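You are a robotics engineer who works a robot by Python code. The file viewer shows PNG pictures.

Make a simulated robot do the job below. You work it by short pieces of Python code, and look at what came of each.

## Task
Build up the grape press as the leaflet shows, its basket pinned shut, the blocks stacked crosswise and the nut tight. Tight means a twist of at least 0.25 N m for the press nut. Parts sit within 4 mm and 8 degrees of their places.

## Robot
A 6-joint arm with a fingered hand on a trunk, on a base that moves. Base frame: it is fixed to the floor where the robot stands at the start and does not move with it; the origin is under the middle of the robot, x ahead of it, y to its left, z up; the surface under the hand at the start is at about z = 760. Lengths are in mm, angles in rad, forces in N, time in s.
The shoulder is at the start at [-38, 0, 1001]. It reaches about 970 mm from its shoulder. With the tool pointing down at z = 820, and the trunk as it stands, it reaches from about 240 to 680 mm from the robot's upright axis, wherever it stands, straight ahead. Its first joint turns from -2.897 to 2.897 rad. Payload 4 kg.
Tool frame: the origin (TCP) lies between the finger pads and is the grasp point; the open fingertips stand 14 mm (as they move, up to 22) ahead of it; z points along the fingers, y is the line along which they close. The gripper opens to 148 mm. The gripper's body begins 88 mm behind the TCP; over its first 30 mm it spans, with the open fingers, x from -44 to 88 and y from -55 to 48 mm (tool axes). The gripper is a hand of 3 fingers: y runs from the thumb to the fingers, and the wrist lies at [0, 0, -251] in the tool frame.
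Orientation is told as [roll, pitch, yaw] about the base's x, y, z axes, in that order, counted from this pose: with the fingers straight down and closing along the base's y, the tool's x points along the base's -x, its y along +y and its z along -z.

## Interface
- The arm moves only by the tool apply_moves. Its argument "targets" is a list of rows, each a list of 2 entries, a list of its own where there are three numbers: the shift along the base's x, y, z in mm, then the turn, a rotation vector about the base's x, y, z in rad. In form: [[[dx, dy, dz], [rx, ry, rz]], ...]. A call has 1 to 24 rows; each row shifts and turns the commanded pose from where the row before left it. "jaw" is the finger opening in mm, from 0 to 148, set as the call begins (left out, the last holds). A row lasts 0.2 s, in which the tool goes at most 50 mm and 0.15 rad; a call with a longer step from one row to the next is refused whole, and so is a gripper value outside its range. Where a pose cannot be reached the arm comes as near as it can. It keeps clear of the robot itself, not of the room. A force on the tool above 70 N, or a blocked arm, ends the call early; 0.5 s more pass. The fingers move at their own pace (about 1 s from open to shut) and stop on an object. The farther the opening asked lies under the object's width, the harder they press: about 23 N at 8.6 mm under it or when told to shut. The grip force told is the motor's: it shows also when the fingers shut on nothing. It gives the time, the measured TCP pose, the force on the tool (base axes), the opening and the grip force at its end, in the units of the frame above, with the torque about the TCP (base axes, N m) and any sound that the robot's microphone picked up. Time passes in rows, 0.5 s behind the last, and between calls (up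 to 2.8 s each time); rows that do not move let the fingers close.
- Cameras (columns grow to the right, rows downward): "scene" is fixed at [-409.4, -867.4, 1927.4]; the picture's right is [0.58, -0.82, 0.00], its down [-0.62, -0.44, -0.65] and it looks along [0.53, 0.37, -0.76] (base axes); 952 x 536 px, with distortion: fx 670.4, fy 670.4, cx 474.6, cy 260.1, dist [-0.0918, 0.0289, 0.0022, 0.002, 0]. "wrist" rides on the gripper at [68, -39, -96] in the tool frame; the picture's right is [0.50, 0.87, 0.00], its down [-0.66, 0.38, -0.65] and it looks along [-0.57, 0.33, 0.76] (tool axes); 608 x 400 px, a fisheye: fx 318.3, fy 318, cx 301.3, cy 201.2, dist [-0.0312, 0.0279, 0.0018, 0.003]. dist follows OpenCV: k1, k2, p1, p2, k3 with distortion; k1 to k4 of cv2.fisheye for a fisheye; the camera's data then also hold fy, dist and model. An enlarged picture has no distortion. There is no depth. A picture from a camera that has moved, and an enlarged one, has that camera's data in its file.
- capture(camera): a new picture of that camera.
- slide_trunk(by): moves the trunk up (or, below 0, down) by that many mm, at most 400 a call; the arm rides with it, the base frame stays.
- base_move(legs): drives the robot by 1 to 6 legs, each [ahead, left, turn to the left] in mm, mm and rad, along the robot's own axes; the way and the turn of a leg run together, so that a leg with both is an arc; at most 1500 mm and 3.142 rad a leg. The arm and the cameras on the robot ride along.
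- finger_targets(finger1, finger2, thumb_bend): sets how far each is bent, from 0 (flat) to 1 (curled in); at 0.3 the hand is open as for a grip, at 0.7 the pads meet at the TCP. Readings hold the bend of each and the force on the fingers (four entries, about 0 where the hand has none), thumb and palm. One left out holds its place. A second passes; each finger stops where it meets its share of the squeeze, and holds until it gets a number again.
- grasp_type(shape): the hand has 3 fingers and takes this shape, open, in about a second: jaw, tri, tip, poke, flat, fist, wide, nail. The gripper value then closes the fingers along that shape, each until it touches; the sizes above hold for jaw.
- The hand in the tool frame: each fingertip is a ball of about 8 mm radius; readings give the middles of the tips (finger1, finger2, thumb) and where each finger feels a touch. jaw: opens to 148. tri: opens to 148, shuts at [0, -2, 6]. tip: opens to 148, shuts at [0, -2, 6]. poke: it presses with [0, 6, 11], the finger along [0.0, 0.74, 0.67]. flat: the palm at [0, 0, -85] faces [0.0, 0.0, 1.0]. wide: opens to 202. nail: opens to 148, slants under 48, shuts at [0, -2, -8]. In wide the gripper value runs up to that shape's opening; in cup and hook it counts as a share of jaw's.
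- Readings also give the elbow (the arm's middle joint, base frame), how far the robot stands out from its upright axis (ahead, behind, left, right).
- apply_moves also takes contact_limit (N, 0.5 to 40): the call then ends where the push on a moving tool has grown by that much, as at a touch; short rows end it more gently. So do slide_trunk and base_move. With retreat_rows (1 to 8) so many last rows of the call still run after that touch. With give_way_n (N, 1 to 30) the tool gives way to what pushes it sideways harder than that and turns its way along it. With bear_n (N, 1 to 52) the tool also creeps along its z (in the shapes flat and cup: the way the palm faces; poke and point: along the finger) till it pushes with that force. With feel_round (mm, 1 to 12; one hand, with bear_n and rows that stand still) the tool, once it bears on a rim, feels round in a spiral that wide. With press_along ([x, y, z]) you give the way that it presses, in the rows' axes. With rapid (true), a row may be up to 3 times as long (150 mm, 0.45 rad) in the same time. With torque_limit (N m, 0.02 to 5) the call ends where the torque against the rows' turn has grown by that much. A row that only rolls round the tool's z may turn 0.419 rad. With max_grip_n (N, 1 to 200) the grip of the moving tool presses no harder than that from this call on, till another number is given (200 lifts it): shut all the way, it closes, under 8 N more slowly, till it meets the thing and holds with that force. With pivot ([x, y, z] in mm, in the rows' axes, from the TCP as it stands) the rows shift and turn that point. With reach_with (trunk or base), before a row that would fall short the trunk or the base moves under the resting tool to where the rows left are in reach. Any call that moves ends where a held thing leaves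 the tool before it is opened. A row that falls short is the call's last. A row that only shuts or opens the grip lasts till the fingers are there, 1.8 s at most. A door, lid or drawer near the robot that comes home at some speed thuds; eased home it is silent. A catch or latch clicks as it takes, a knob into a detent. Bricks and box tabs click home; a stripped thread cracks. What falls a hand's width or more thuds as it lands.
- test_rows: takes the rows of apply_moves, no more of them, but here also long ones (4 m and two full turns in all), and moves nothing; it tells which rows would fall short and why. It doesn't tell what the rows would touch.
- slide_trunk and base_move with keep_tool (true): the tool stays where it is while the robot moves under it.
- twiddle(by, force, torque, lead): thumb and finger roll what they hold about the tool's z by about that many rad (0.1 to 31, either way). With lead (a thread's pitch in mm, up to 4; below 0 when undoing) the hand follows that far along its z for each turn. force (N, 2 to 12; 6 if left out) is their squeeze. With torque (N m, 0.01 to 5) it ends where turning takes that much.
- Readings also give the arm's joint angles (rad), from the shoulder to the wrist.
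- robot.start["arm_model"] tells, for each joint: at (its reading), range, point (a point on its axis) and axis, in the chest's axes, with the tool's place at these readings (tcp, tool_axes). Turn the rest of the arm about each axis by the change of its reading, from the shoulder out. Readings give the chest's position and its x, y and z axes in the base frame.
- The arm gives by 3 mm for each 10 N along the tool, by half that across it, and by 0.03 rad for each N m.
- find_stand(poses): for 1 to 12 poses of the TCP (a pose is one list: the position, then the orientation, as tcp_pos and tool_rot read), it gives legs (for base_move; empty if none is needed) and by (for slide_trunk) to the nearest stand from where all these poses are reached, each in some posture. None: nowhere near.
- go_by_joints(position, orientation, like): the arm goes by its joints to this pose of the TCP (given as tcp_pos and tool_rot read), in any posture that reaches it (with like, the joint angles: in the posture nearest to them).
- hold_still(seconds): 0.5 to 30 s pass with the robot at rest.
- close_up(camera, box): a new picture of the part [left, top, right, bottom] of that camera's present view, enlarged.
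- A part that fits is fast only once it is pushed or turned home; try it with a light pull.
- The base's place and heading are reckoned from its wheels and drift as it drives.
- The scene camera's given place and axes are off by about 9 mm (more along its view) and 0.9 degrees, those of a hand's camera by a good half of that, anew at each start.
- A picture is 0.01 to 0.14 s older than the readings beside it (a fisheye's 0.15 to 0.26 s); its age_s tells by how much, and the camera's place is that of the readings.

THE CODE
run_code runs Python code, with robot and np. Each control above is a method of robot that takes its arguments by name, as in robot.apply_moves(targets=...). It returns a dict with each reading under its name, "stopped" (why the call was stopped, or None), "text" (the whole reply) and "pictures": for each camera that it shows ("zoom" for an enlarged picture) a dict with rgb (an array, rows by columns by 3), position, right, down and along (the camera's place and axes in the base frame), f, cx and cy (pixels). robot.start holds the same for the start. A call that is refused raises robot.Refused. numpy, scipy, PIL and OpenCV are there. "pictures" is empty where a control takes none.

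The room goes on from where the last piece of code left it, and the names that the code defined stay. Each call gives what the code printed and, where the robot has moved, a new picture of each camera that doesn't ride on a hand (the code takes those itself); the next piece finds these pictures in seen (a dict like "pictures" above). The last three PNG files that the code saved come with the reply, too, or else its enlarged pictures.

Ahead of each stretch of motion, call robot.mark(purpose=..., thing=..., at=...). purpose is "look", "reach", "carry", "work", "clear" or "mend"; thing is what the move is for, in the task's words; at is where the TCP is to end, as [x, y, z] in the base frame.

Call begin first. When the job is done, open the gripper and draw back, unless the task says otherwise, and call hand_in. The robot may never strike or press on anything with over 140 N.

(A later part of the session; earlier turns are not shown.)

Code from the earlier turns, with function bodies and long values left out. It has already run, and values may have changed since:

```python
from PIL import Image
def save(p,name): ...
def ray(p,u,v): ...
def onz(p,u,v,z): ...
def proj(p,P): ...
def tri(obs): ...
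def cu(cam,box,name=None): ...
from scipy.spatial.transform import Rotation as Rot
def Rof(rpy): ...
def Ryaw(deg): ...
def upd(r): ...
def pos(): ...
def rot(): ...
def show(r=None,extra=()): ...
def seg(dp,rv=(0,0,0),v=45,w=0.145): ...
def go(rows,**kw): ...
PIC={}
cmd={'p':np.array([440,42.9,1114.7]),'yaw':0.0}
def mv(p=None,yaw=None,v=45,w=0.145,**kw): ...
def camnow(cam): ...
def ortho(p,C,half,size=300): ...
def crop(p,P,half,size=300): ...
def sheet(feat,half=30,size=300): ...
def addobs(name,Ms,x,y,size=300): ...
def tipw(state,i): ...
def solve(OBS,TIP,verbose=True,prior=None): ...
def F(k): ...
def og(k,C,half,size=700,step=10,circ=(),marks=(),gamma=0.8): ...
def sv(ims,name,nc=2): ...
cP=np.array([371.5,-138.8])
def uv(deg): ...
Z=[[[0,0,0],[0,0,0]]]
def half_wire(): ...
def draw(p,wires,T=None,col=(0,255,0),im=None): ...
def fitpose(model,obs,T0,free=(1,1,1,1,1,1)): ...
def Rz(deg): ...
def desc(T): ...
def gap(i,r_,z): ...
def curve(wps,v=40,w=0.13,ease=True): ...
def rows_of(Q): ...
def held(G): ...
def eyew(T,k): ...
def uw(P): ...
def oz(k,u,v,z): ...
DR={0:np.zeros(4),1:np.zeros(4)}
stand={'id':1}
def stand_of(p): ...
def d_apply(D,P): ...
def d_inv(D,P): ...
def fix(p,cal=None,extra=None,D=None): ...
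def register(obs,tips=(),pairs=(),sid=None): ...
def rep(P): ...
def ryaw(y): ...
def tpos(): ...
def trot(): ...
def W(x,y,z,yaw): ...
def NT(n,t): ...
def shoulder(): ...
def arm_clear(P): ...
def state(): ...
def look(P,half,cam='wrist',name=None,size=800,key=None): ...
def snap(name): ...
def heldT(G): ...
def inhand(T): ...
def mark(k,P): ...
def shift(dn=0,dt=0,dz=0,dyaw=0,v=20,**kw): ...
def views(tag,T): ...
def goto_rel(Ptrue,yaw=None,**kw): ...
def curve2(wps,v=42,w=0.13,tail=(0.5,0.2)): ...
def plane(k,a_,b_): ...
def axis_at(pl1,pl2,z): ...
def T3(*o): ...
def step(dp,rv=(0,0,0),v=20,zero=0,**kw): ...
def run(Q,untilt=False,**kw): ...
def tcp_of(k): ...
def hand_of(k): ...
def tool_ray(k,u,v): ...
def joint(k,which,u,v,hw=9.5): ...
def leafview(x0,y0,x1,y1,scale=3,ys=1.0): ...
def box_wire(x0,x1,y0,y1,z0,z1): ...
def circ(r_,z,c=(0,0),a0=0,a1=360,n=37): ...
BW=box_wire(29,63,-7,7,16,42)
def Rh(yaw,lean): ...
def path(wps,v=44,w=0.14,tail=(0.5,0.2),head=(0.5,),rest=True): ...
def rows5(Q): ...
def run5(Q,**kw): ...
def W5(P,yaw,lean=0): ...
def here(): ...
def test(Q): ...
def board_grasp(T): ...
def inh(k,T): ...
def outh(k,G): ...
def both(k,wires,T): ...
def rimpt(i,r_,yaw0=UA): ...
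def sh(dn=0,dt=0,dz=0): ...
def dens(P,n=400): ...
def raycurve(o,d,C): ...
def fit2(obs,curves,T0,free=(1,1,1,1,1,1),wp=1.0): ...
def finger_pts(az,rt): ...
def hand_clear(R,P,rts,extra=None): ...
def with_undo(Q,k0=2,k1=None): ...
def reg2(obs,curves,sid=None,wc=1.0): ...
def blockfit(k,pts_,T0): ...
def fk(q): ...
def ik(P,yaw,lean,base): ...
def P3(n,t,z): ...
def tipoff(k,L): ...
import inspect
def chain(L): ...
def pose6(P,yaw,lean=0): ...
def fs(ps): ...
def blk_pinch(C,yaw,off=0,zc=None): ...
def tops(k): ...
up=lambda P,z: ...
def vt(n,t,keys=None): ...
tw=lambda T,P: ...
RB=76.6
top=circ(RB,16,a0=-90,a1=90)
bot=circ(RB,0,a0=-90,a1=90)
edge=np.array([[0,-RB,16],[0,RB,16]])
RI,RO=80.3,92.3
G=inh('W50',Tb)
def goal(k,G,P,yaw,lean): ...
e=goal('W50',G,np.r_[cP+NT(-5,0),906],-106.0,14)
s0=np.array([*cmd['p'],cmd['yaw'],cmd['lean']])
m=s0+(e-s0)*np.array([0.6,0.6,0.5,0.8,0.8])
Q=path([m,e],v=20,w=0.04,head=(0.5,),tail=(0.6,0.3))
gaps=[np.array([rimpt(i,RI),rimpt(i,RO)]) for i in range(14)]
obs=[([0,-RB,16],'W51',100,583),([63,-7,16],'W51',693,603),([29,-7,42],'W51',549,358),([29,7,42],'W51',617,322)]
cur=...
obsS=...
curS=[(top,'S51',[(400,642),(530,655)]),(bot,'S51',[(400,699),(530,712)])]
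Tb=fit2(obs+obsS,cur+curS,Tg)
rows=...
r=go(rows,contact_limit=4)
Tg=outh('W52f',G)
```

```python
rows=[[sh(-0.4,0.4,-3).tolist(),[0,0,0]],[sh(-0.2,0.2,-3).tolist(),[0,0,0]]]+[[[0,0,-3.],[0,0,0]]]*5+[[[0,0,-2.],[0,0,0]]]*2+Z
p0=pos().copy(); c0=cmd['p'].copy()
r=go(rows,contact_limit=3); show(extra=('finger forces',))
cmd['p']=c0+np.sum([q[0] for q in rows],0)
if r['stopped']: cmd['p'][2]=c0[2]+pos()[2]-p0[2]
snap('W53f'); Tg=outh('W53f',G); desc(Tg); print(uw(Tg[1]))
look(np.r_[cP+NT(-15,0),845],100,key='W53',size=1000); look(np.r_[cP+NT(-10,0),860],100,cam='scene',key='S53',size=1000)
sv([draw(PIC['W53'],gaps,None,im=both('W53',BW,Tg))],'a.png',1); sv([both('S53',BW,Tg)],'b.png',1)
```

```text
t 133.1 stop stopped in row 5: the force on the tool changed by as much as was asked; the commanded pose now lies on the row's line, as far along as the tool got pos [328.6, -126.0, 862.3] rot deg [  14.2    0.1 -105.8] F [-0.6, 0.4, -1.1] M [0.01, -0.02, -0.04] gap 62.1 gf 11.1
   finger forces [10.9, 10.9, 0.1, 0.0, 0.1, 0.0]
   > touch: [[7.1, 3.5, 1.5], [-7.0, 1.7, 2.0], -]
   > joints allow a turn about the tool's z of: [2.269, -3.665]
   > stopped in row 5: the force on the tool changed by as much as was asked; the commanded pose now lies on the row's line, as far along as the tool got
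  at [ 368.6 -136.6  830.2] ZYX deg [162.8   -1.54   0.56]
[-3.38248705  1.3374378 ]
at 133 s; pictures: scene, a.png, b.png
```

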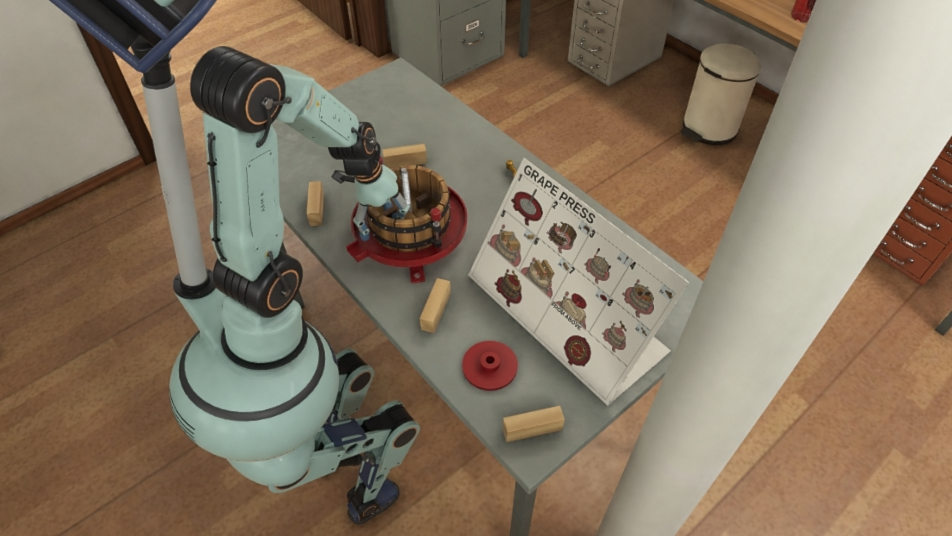

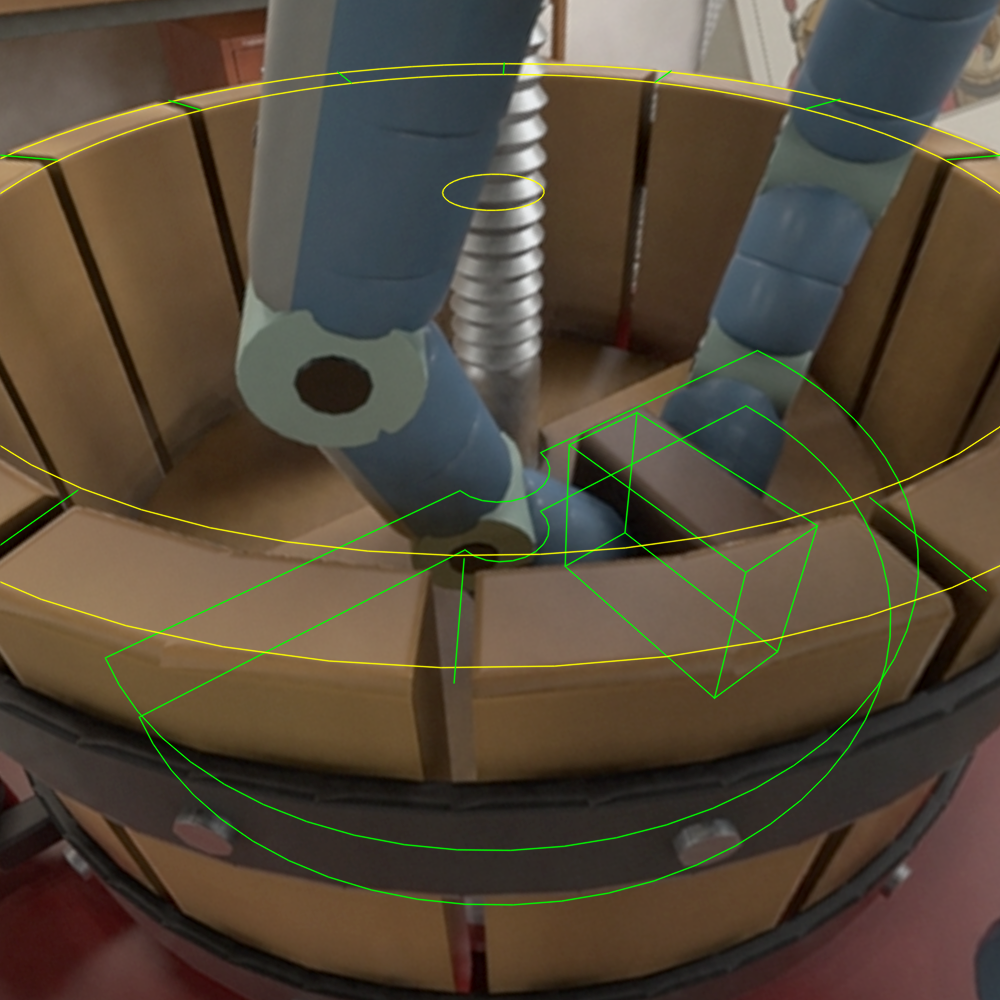

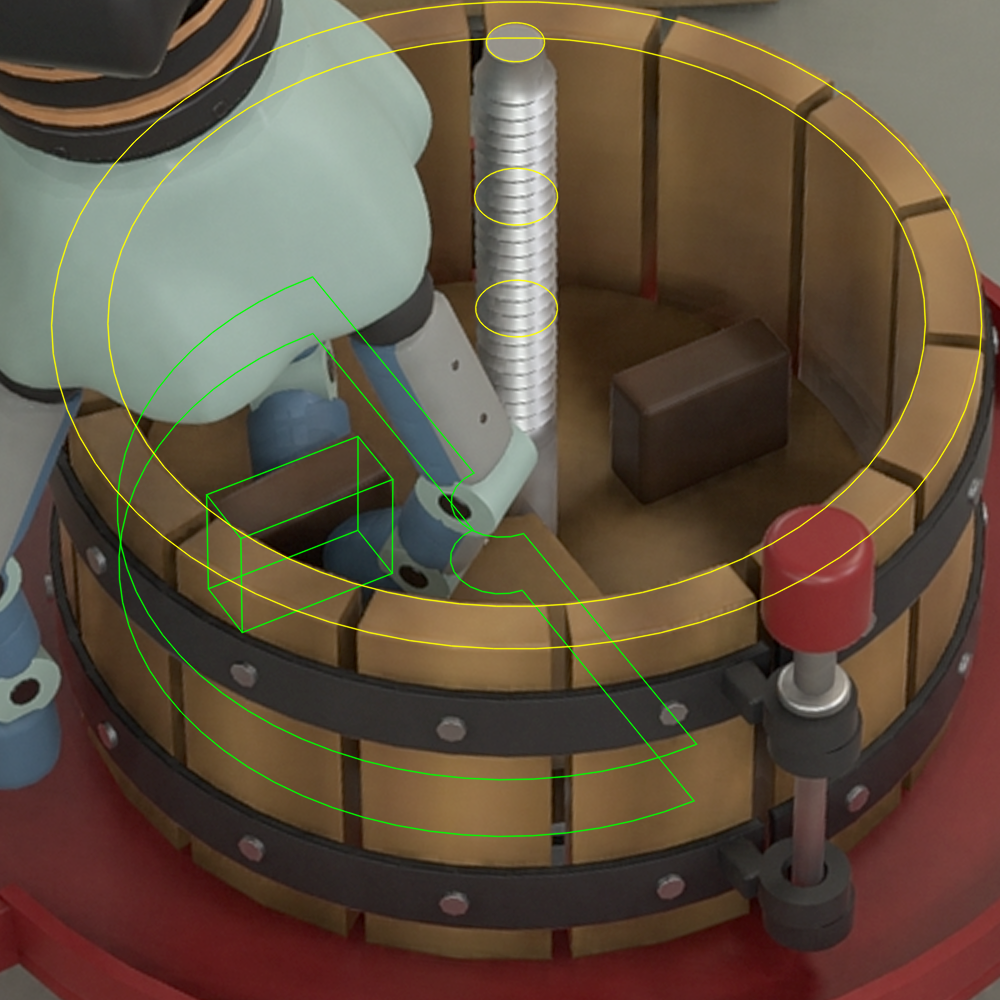

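```python
look(np.r_[cP+NT(0,0),840],55,cam='scene',key='S53z',size=1000)
look(np.r_[cP+NT(-5,-25),845],45,key='W53z',size=1000)
g=lambda k,ga=0.65: np.clip(255*(PIC[k]['rgb']/255.)**ga,0,255).astype(np.uint8)
Image.fromarray(g('S53z')).save('a.png'); Image.fromarray(g('W53z')).save('b.png')
im=g('S50')[750:1100,450:800]; Image.fromarray(im).resize((1050,1050),Image.BICUBIC).save('c.png')
print([k for k in PIC if k.startswith(('S4','W4'))])
```

```text
['W4', 'S4', 'W40f', 'W40', 'W40b', 'S40', 'W41f', 'W41', 'S41', 'W42f', 'W42', 'S42', 'W43f', 'W43', 'S43', 'W44f', 'S44hand', 'W45f', 'W46f', 'W46', 'S46', 'W46g', 'W46b', 'W47f', 'W47', 'S47', 'W48f', 'W48', 'S48', 'W49f', 'W49', 'S49']
at 133 s; pictures: a.png, b.png, c.png
```

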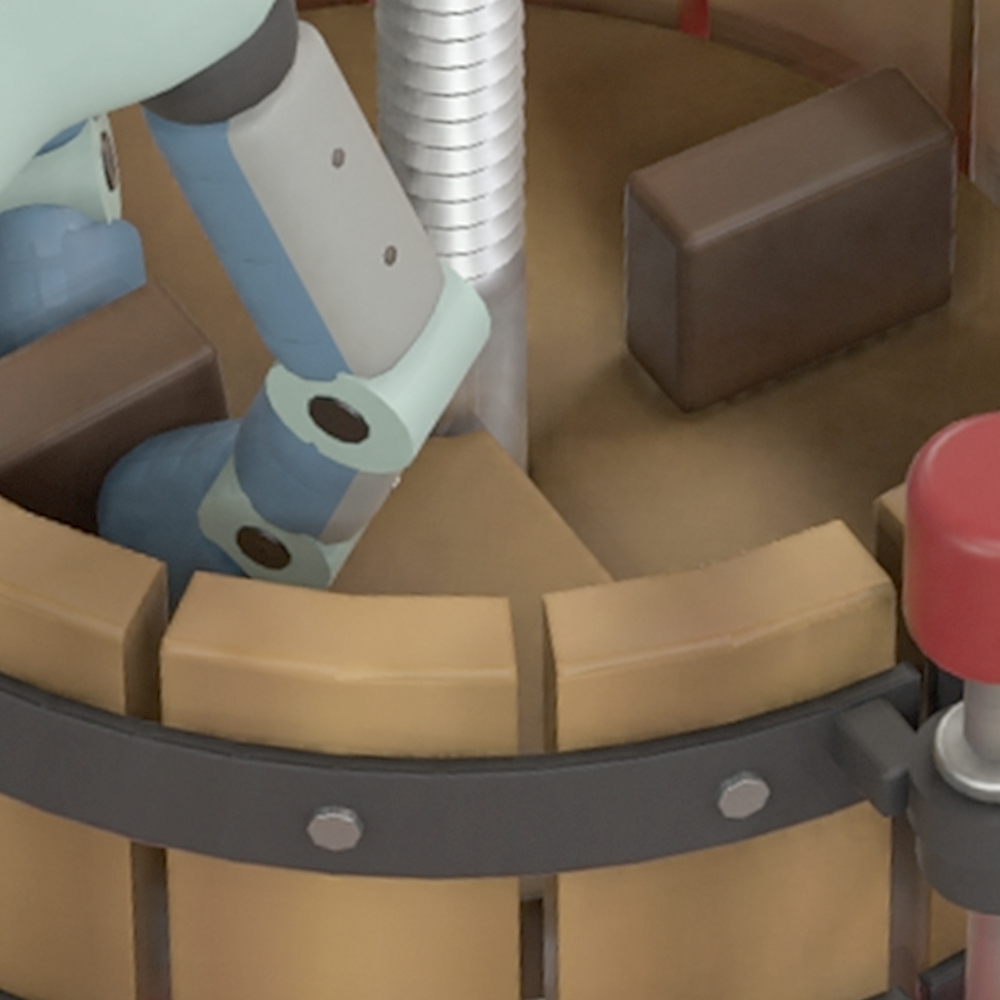

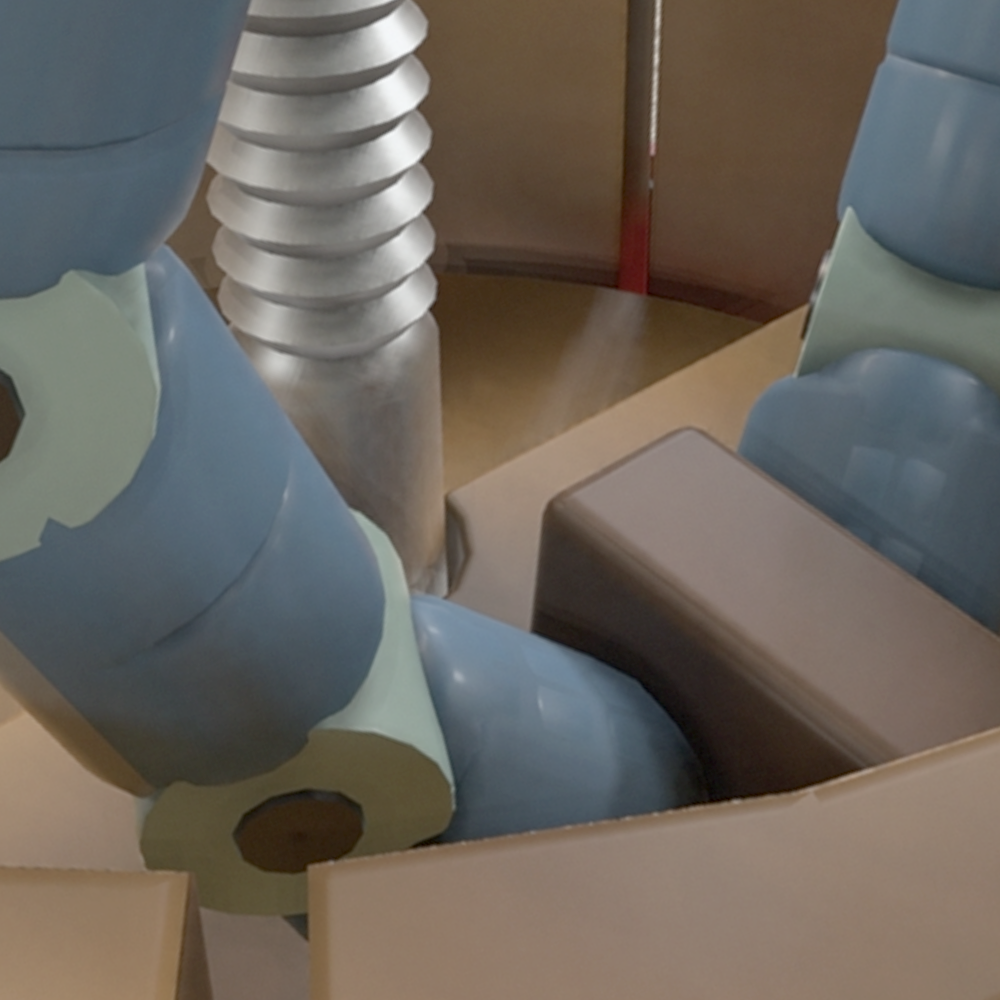

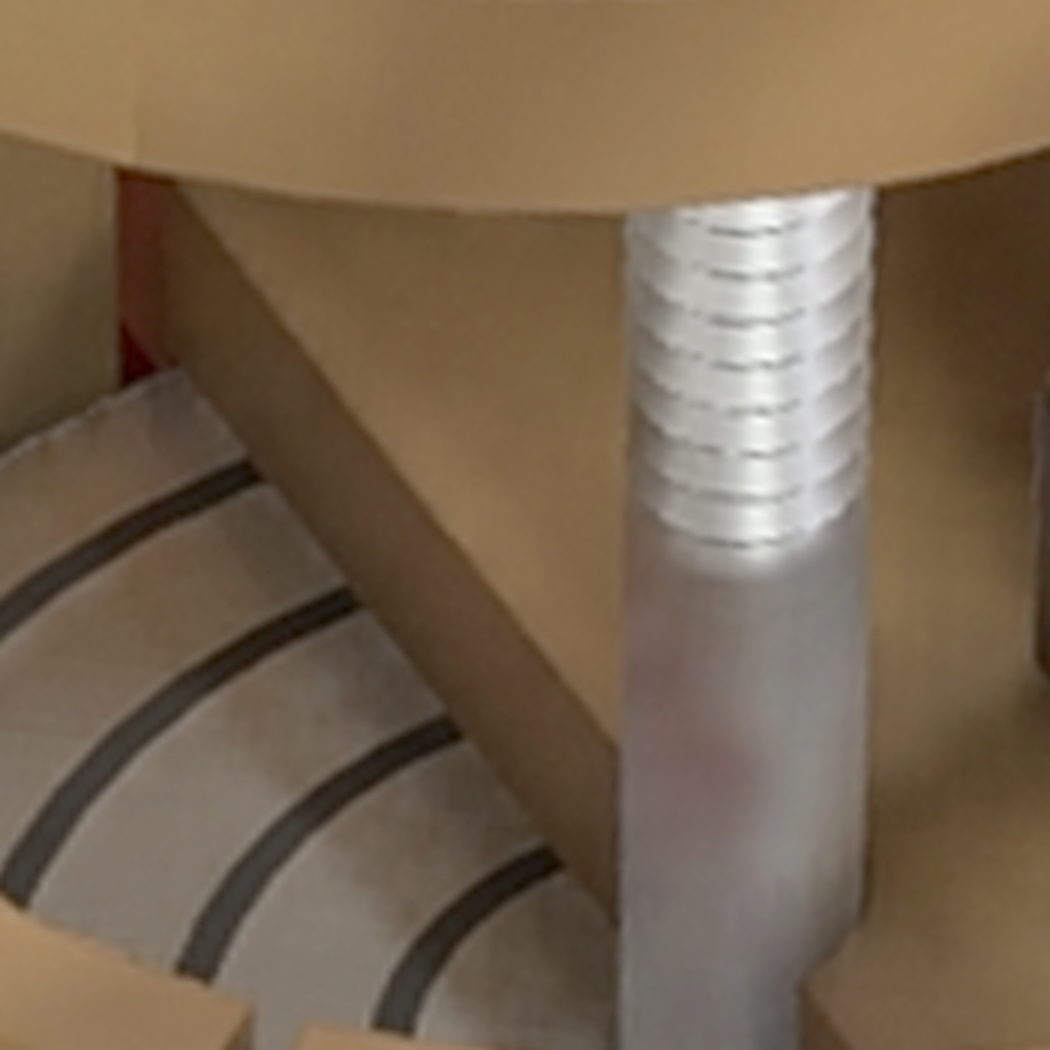

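```python
for x,y,z in [(507.3,811.7,832),(583.3,909.3,832),(656,1001.7,832),(718.3,1078.3,832),(511.7,875,816),(583.3,968.3,816),(655,1056.7,816)]:
    print(z,uw(oz('S50',x,y,z)).round(1))
print('knob')
for x,y,z in [(686,410,832),(950,303,832),(626,345,832),(686,248,858),(954,128,858),(627,176,858),(893,65,858)]:
    print(z,uw(oz('S53z',x,y,z)).round(1))
print('rings',[round(np.linalg.norm(uw(oz('S50',450+x/3,750+y/3,816))),1) for x,y in [(250,470),(350,598),(450,726),(552,858),(395,1020),(200,960),(20,895)]])
Dk=DR[3].copy()
reg2([(rimpt(1,RI),'W53',66,501),(rimpt(2,RI),'W53',455,571),(rimpt(3,RI),'W53',870,507),(rimpt(12,RI),'W53',55,160),(rimpt(11,RI),'W53',197,110),(rimpt(8,RI),'W53',650,80),(rimpt(6,RI),'W53',945,160)],[])
Tg=outh('W53',G); desc(Tg); print(uw(Tg[1]))
obs=[([0,10,16],'W53z',447,497),([29,7,42],'W53z',692,423),([29,-7,42],'W53z',545,503),([0,10,16],'S53z',487,433),([29,-7,42],'S53z',156,281),([29,7,42],'S53z',215,355)]
cur=[(edge,'W53z',[(805,305)]),(edge,'W53',[(270,550),(365,505)]),(edge,'S53z',[(613,580)]),([[29,7,42],[63,7,42]],'W53z',[(990,633)]),([[29,-7,42],[63,-7,42]],'W53z',[(890,757)]),([[29,-7,42],[63,-7,42]],'S53z',[(5,355)]),([[29,7,42],[63,7,42]],'S53z',[(5,465)])]
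Tb=fit2(obs,cur,Tg); desc(Tb); print(uw(Tb[1]))
for P in ([0.3,-76,0],[0.3,76,0],[76.6,0,0],[76.6,0,16],[0.3,0,16]): 
    w=tw(Tb,P); print(P,uw(w).round(1),w[2].round(1))
```

```text
832 [ 1.9 77.7]
832 [ 0.9 45.6]
832 [ 0.2 15.9]
832 [-0.1 -8.4]
816 [ 1.6 75.6]
816 [ 0.5 45. ]
816 [ 0.2 16.3]
knob
832 [28.8 -2.4]
832 [62.7 -4.1]
832 [28.7  9.7]
858 [28.3 -3. ]
858 [63.3 -3. ]
858 [28.9  9.9]
858 [63.1  8.9]
rings [np.float64(65.4), np.float64(51.3), np.float64(37.5), np.float64(23.4), np.float64(23.2), np.float64(37.2), np.float64(50.5)]
drift [-2.75 -0.8   0.5  -0.63] pts [0.4 0.4 0.3 0.7 0.3 0.8 0.1] curves []
  at [ 368.8 -137.8  830.1] ZYX deg [162.76  -1.54   0.56]
[-2.85870267  0.26660345]
pts [0.5 0.5 0.7 0.1 0.2 0.8] curves [-0.1 -0.2  0.1  0.3 -1.   0.7  0.2  0.3]
  at [ 371.2 -138.8  835.4] ZYX deg [162.64   4.05   0.92]
[-0.29900024 -0.05086819]
[0.3, -76, 0] [ 1.9 75.9] 834.1
[0.3, 76, 0] [ -3.1 -76. ] 836.6
[76.6, 0, 0] [-76.6   2.5] 830.0
[76.6, 0, 16] [-77.8   2.7] 845.9
[0.3, 0, 16] [-1.7  0.3] 851.3
at 133 s; pictures: none, as the robot has not moved
```

```python
D53=DR[3].copy(); D50=np.array([-2.32,-0.66,1.36,-0.51])
im=g('W50')[750:1000,220:470]; A=np.array(Image.fromarray(im).resize((750,750),Image.BICUBIC))
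ims=[]
for k in ('S50','S51','S52','S53'):
    ims.append(og(k,np.r_[cP+NT(46,0),858],28,size=375,gamma=0.65,marks=[np.array([np.r_[cP+NT(a,b),858] for a,b in [(29,-7),(63,-7),(63,7),(29,7)]])]))
B=np.vstack([np.hstack(ims[:2]),np.hstack(ims[2:])])
Image.fromarray(np.hstack([A,B])).save('a.png')
ims=[]
for k in ('W42','W43','S42','S43'):
    ims.append(np.array(Image.fromarray(g(k)).resize((800,800),Image.BICUBIC))); print(k,PIC[k]['rgb'].shape)
sv(ims,'b.png')
```

```text
W42 (800, 800, 3)
W43 (800, 800, 3)
S42 (800, 800, 3)
S43 (800, 800, 3)
at 133 s; pictures: a.png, b.png
```

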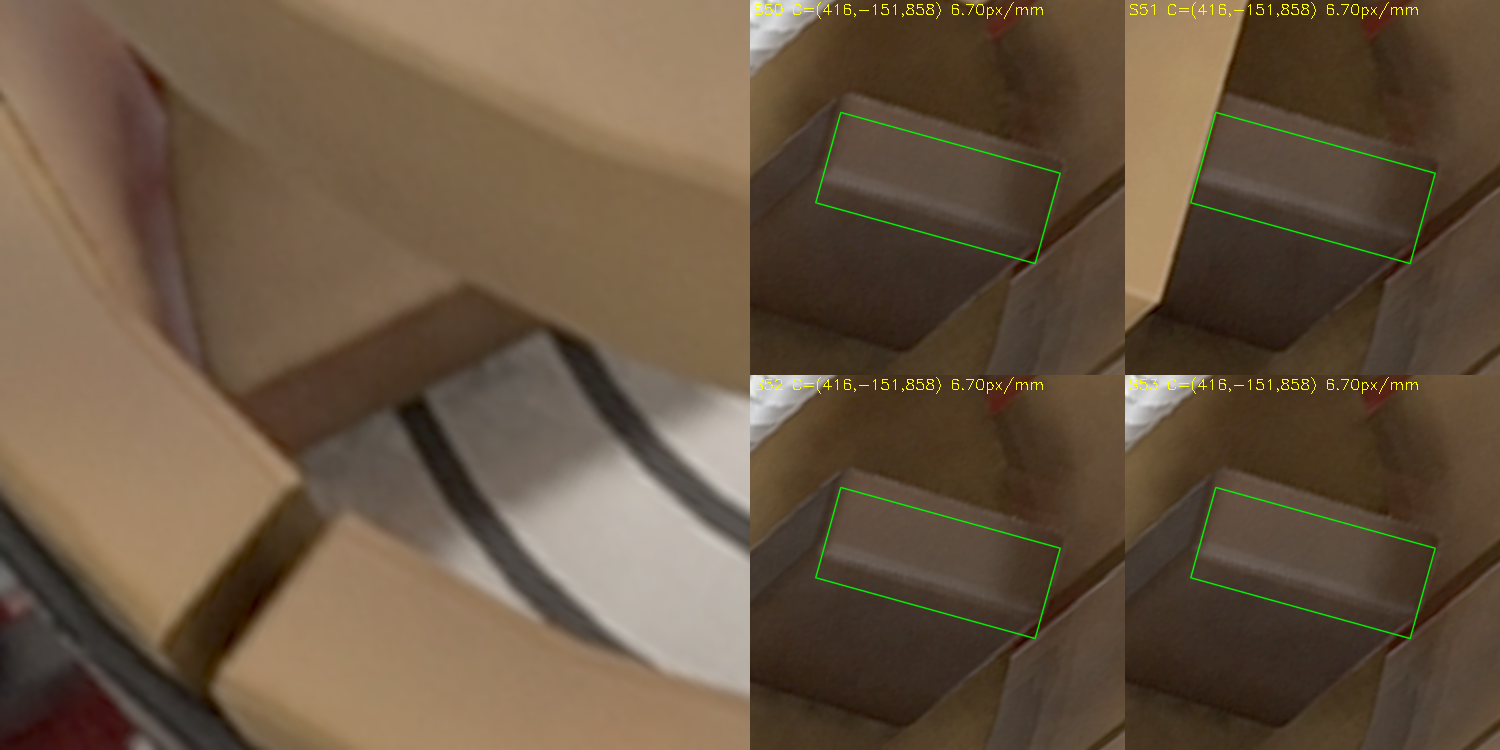

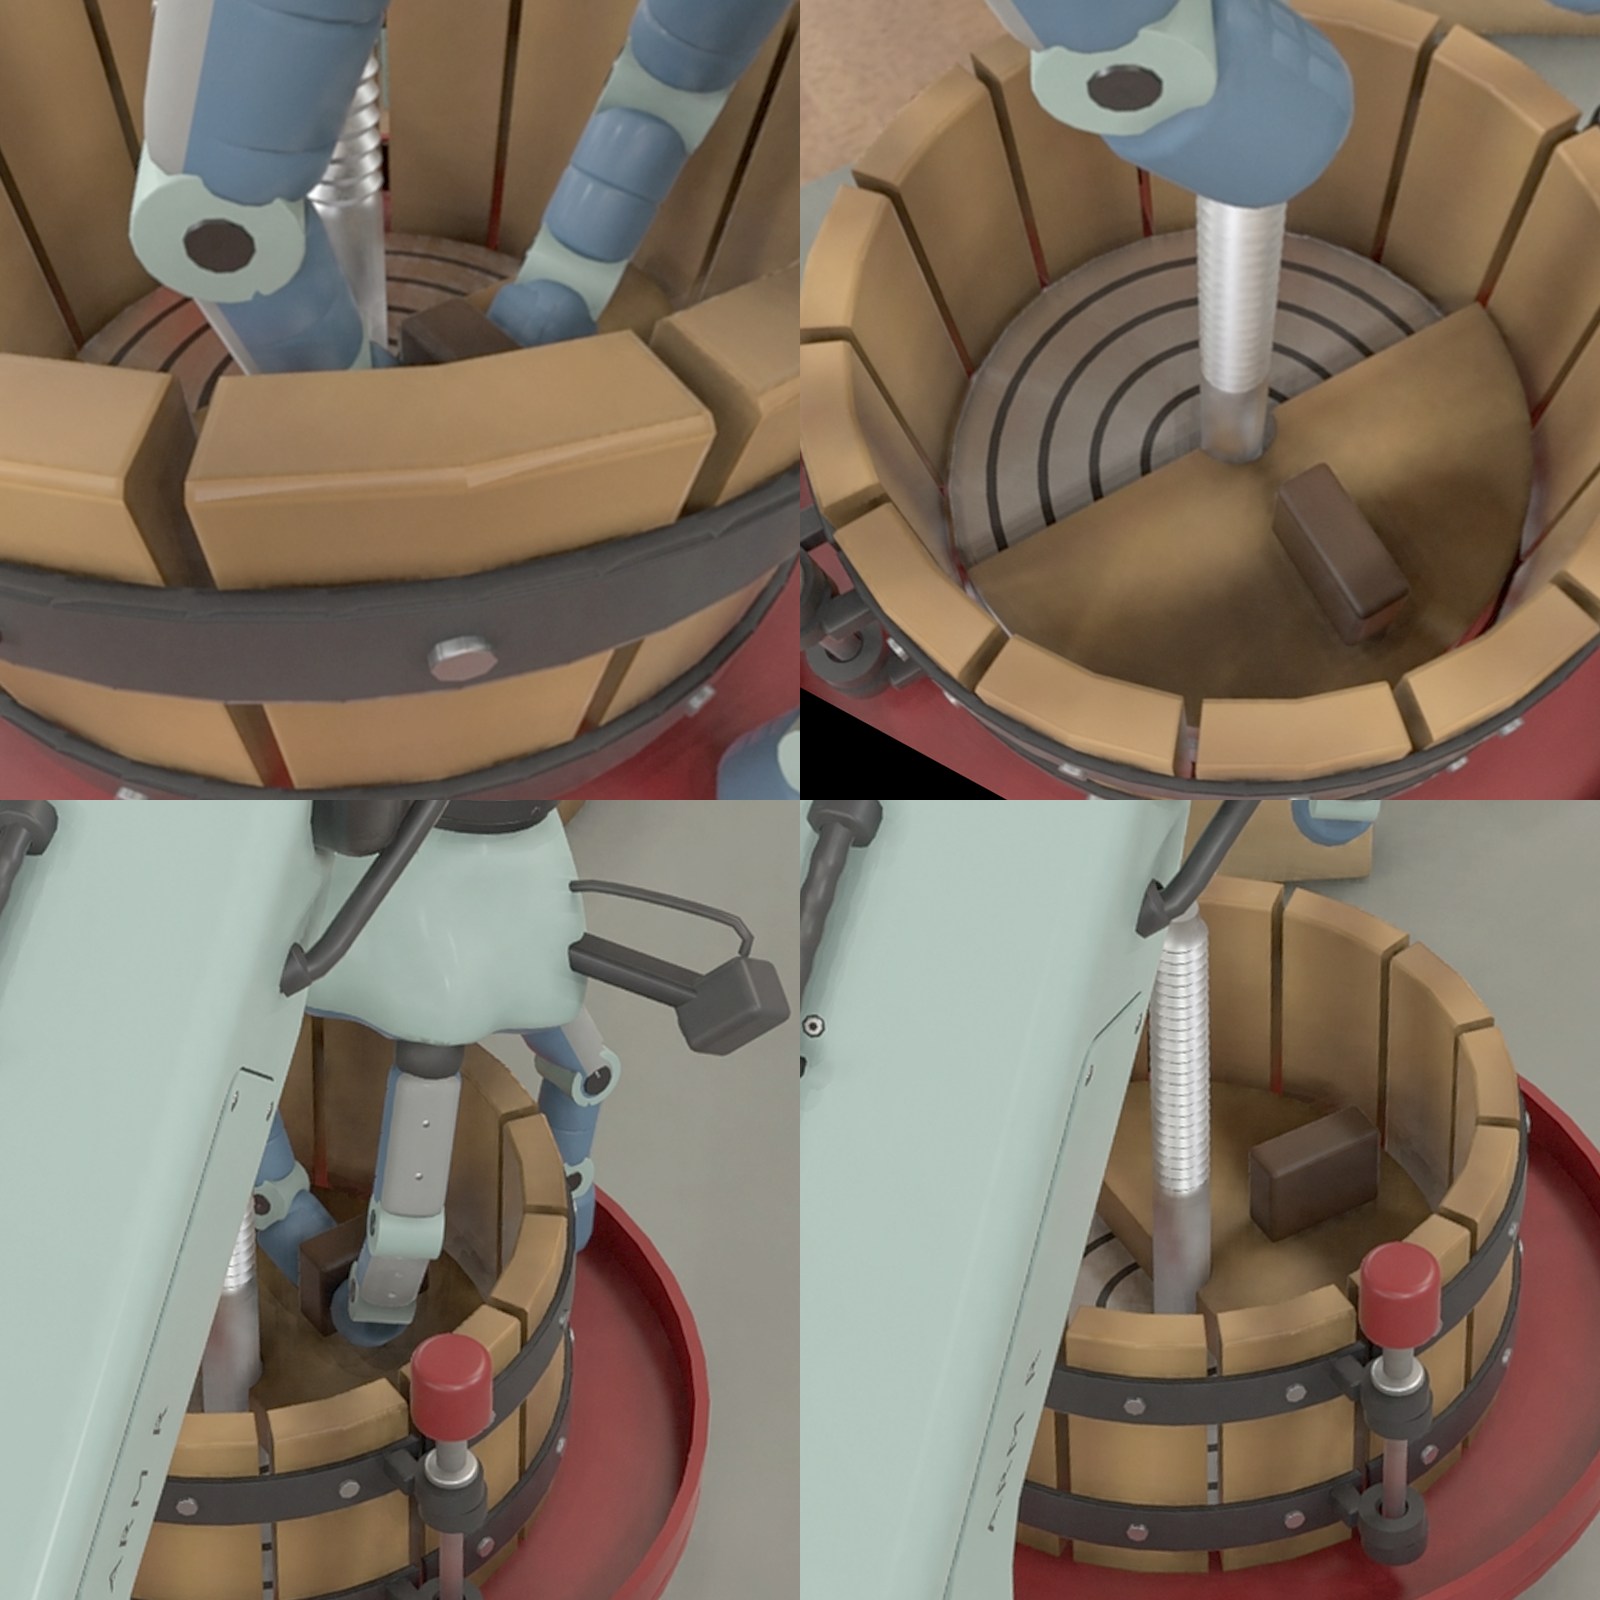

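```python
q=fix(PIC['W50'],D=D50)
for x,y,z in [(300,884,832),(374,845.7,832),(320,901.7,816),(400,859.3,816),(356,884.3,816),(406.7,861.7,816),(590,963,816),(700,932,816)]:
    P=uw(onz(q,x,y,z)); print('W50',z,P.round(1),np.linalg.norm(P).round(1))
for x,y,z in [(168,567,832),(400,448,832),(473,407,832),(678,303,832),(190,500,816),(243,470,816),(295,470,816),(346,450,816),(430,242,816)]:
    P=uw(oz('W43',x,y,z)); print('W43',z,P.round(1),np.linalg.norm(P).round(1))
# held board's top edge in W52 and W53 (wrist only, height assumed)
for k,pts,z in (('W52',[(205,609),(390,518),(548,444),(690,378)],855.7),('W53z',[(447,497),(805,305)],851),('W53',[(270,550),(365,505)],850.5)):
    print(k,[uw(oz(k,x,y,z)).round(1).tolist() for x,y in pts])
```

```text
W50 832 [ 0.9 76.4] 76.4
W50 832 [ 0.7 57.3] 57.3
W50 816 [ 0.9 74.2] 74.2
W50 816 [ 0.8 52.3] 52.3
W50 816 [ 0.5 64.7] 64.7
W50 816 [-0.6 51.1] 51.1
W50 816 [-45.3  23.7] 51.1
W50 816 [-52.3  -3.4] 52.4
W43 832 [ -4.4 -73.8] 74.0
W43 832 [-1.6 -8.4] 8.5
W43 832 [-1.5 14.2] 14.3
W43 832 [ 1.5 79.7] 79.7
W43 816 [-24.3 -60.9] 65.6
W43 816 [-24.5 -44.7] 51.0
W43 816 [-17.1 -32.6] 36.8
W43 816 [-14.9 -17.8] 23.2
W43 816 [-60.6  38.2] 71.7
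W52 [[-1.0, 60.9], [-0.9, 25.1], [-1.8, -12.9], [-2.9, -55.3]]
W53z [[-1.8, -10.3], [-2.2, -55.6]]
W53 [[0.0, 47.9], [0.1, 29.3]]
at 133 s; pictures: none, as the robot has not moved
```

```python
robot.mark(purpose='mend',thing='second press board',at=[328.8,-125.3,848.])
R0=Rh(cmd['yaw'],cmd['lean']); R1=Rh(cmd['yaw']-1.1,cmd['lean']-4.5); rv=Rot.from_matrix(R1@R0.T).as_rotvec()
rows=[[sh(-0.1,0.4,1.5).tolist(),(rv*0.4).tolist()],[sh(-0.1,0.4,0).tolist(),(rv*0.4).tolist()],[[0,0,-0.5],(rv*0.2).tolist()]]+[[[0,0,-1.5],[0,0,0]]]*2+[[[0,0,-2.5],[0,0,0]]]*5+[[[0,0,-1.5],[0,0,0]]]*2+Z
p0=pos().copy(); c0=cmd['p'].copy()
r=go(rows,contact_limit=3.5); show(extra=('finger forces',))
cmd['p']=c0+np.sum([q[0] for q in rows],0); cmd['yaw']-=1.1; cmd['lean']-=4.5
if r['stopped']: cmd['p'][2]=c0[2]+pos()[2]-p0[2]
G=inh('W53',Tb)
snap('W54f'); Tg=outh('W54f',G); desc(Tg); print(uw(Tg[1]))
look(np.r_[cP+NT(-15,0),845],100,key='W54',size=1000); look(np.r_[cP+NT(-10,0),860],100,cam='scene',key='S54',size=1000)
sv([draw(PIC['W54'],gaps,None,im=both('W54',BW,Tg))],'a.png',1); sv([both('S54',BW,Tg)],'b.png',1)
```

```text
Traceback (most recent call last):
  File "code124", line 6, in <module>
    r=go(rows,contact_limit=3.5); show(extra=('finger forces',))
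  File "code8", line 26, in go
    r=upd(robot.apply_moves(targets=rows[i:i+24],**kw))
          ~~~~~~~~~~~~~~~~~^^^^^^^^^^^^^^^^^^^^^^^^^^^
Refused: row 1 steps farther than a row can; nothing moved
at 133 s; pictures: scene
```

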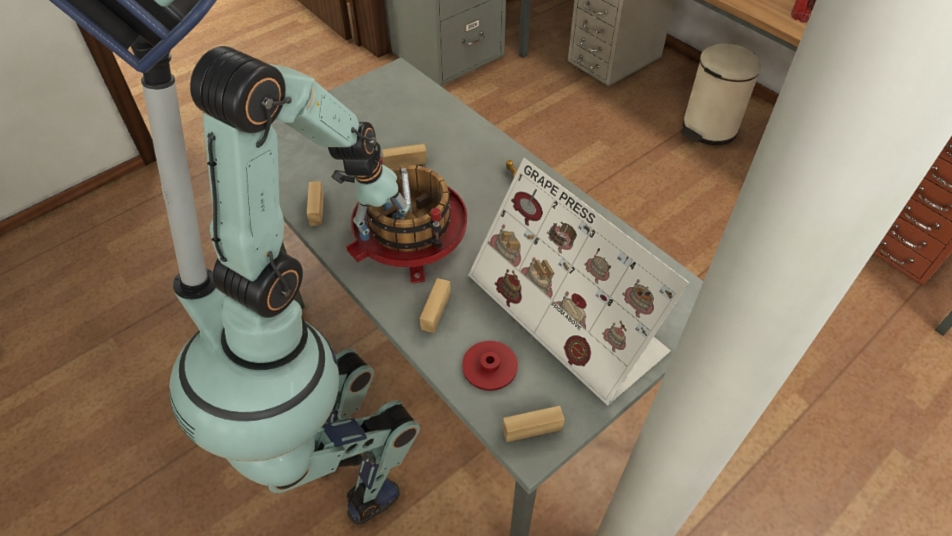

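```python
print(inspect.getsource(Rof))
import types
used=set()
def coll(co):
    used.update(co.co_names)
    for c_ in co.co_consts:
        if isinstance(c_,types.CodeType): coll(c_)
for n_,f_ in list(globals().items()):
    if isinstance(f_,types.FunctionType) and f_.__code__.co_filename.startswith('code'): coll(f_.__code__)
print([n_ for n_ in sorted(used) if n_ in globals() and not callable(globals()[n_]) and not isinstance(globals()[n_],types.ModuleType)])
R0=np.diag([-1.,1,-1])
print(Rof([0,0,0])); print(hand_of('W53')); print(Rh(-105.8,14.2)); print(cmd)
```

```text
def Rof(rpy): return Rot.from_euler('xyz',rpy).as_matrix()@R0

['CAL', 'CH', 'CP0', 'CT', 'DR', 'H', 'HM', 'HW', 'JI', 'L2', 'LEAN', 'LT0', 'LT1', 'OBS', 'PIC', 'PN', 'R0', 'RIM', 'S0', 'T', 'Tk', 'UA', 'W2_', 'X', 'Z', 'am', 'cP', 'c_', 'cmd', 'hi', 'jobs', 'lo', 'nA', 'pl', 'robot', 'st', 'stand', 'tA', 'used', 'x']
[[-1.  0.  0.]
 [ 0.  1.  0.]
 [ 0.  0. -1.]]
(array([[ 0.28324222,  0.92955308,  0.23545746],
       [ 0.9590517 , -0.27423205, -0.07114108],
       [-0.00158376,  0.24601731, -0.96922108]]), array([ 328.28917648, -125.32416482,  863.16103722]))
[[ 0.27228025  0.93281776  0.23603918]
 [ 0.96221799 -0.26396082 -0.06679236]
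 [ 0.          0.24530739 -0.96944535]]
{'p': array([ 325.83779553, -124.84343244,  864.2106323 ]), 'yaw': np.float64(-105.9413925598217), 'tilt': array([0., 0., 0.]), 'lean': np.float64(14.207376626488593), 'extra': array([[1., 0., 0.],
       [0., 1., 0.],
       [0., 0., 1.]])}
at 133 s; pictures: none, as the robot has not moved
```

```python
def do_rows(rows,dyaw=0,dlean=0,**kw):
    p0=pos().copy(); c0=cmd['p'].copy()
    r=go(rows,**kw)
    cmd['p']=c0+np.sum([q[0] for q in rows],0); cmd['yaw']+=dyaw; cmd['lean']+=dlean
    if r['stopped']: cmd['p']=c0+pos()-p0
    return r
def rvd(dyaw,dlean): return Rot.from_matrix(Rh(cmd['yaw']+dyaw,cmd['lean']+dlean)@Rh(cmd['yaw'],cmd['lean']).T).as_rotvec()
rv=rvd(-1.1,-4.5); print(rv)
rows=[[sh(-0.1,0.4,1.5).tolist(),(rv*0.4).tolist()],[sh(-0.1,0.4,0).tolist(),(rv*0.4).tolist()],[[0,0,-0.5],(rv*0.2).tolist()]]+[[[0,0,-1.5],[0,0,0]]]*2+[[[0,0,-2.5],[0,0,0]]]*5+[[[0,0,-1.5],[0,0,0]]]*2+Z
G=inh('W53',Tb)
assert np.linalg.norm(rv)<0.09
r=do_rows(rows,-1.1,-4.5,contact_limit=3.5); show(extra=('finger forces',))
snap('W54f'); Tg=outh('W54f',G); desc(Tg); print(uw(Tg[1]))
look(np.r_[cP+NT(-15,0),845],100,key='W54',size=1000); look(np.r_[cP+NT(-10,0),860],100,cam='scene',key='S54',size=1000)
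sv([draw(PIC['W54'],gaps,None,im=both('W54',BW,Tg))],'a.png',1); sv([both('S54',BW,Tg)],'b.png',1)
```

```text
[ 0.02229554  0.07531003 -0.01918875]
t 135.0 stop stopped in row 7: the force on the tool changed by as much as was asked; the commanded pose now lies on the row's line, as far along as the tool got pos [329.2, -124.0, 859.6] rot deg [   9.9    0.2 -107.3] F [-1.4, 0.3, 1.1] M [0.0, 0.0, 0.0] gap 61.6 gf 11.5
   finger forces [10.7, 11.4, 0.1, 0.1, 0.0, 0.0]
   > touch: [[7.0, 1.8, 0.9], [-7.1, 2.3, 1.7], -]
   > joints allow a turn about the tool's z of: [2.443, -3.491]
   > stopped in row 7: the force on the tool changed by as much as was asked; the commanded pose now lies on the row's line, as far along as the tool got
  at [ 369.4 -139.1  829.8] ZYX deg [161.16  -0.29   0.69]
[-1.98063653 -0.86569461]
at 135 s; pictures: scene, a.png, b.png
```

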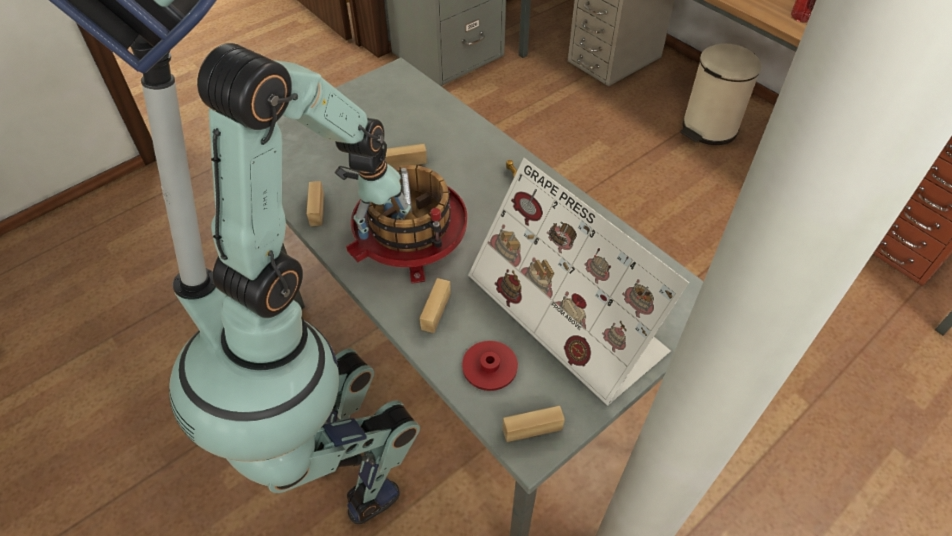

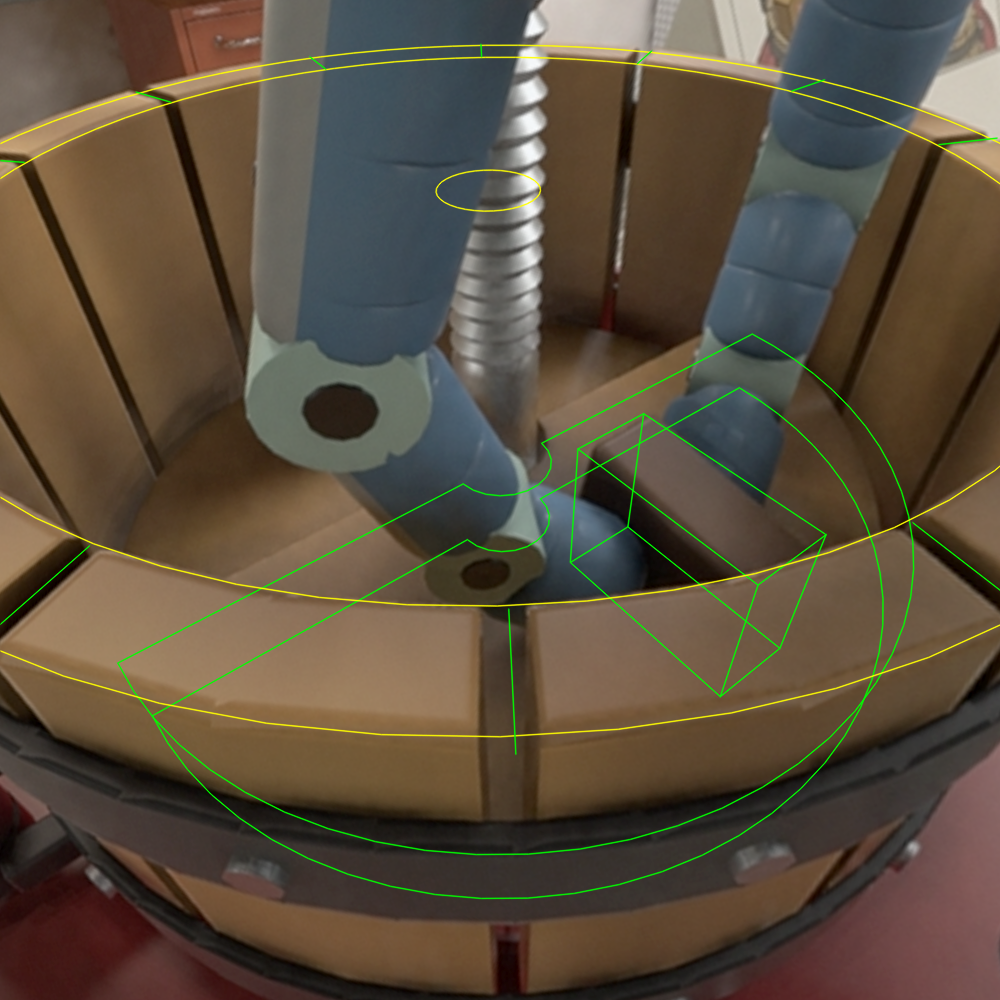

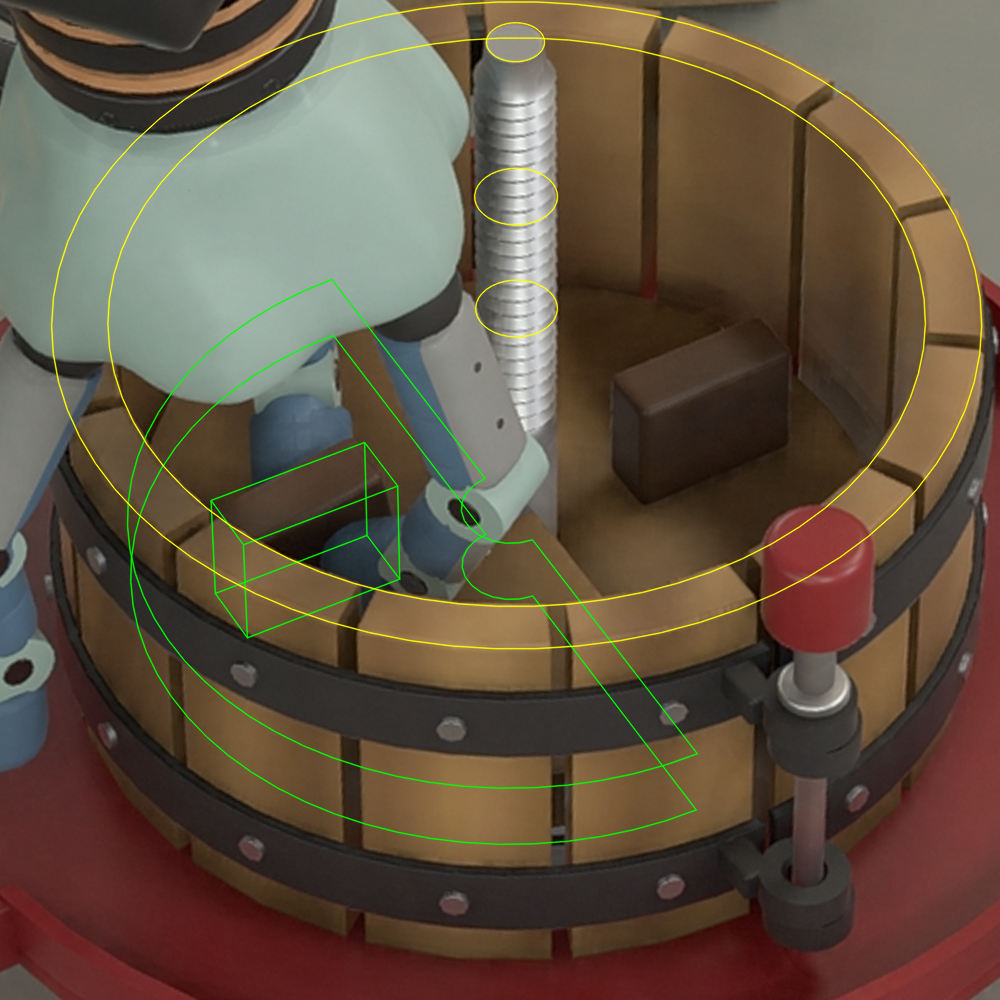

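```python
robot.mark(purpose='mend',thing='second press board',at=[333.5,-125.2,870.])
print(uw(tpos()))
rv=rvd(0.3,4.2)
fr=[(0.0,3.0,0.1),(0.5,2.5,0.3),(1.1,1.8,0.3),(1.3,1.5,0.3),(1.2,1.2,0),(0.7,0.8,0)]
rows=[[sh(a,-0.1,b_).tolist(),(rv*f_).tolist()] for a,b_,f_ in fr]+Z*2
r=do_rows(rows,0.3,4.2,contact_limit=9); show(extra=('finger forces','mean force'))
snap('W55f'); Tg=outh('W55f',G); desc(Tg); print(uw(Tg[1]),uw(tpos()))
look(np.r_[cP+NT(-15,0),855],90,key='W55',size=1000); look(np.r_[cP+NT(-20,0),865],70,cam='scene',key='S55',size=1000)
gm=lambda k,ga=0.7: np.clip(255*(PIC[k]['rgb']/255.)**ga,0,255).astype(np.uint8)
sv([draw(PIC['W55'],gaps,None,im=gm('W55'))],'a.png',1); sv([gm('S55')],'b.png',1)
```

```text
[-45.48226247   2.71774516]
t 136.7 stop None pos [335.0, -125.3, 870.0] rot deg [  13.6    0.1 -106.6] F [-2.0, 0.3, -1.7] M [-0.01, 0.06, 0.01] gap 61.6 gf 10.4
   finger forces [10.8, 10.5, 0.0, 0.0, 0.1, 0.1]
   mean force [-1.59, 0.68, -1.72]
   > mean force: [-1.59, 0.68, -1.72]
   > touch: [[7.0, 2.8, 1.2], [-7.3, 1.8, 1.1], -]
   > joints allow a turn about the tool's z of: [2.269, -3.665]
  at [ 376.3 -140.6  843.4] ZYX deg [161.77   3.47   0.78]
[ 5.1507625  -0.48211624] [-39.54288092   2.94957877]
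at 137 s; pictures: scene, a.png, b.png
```

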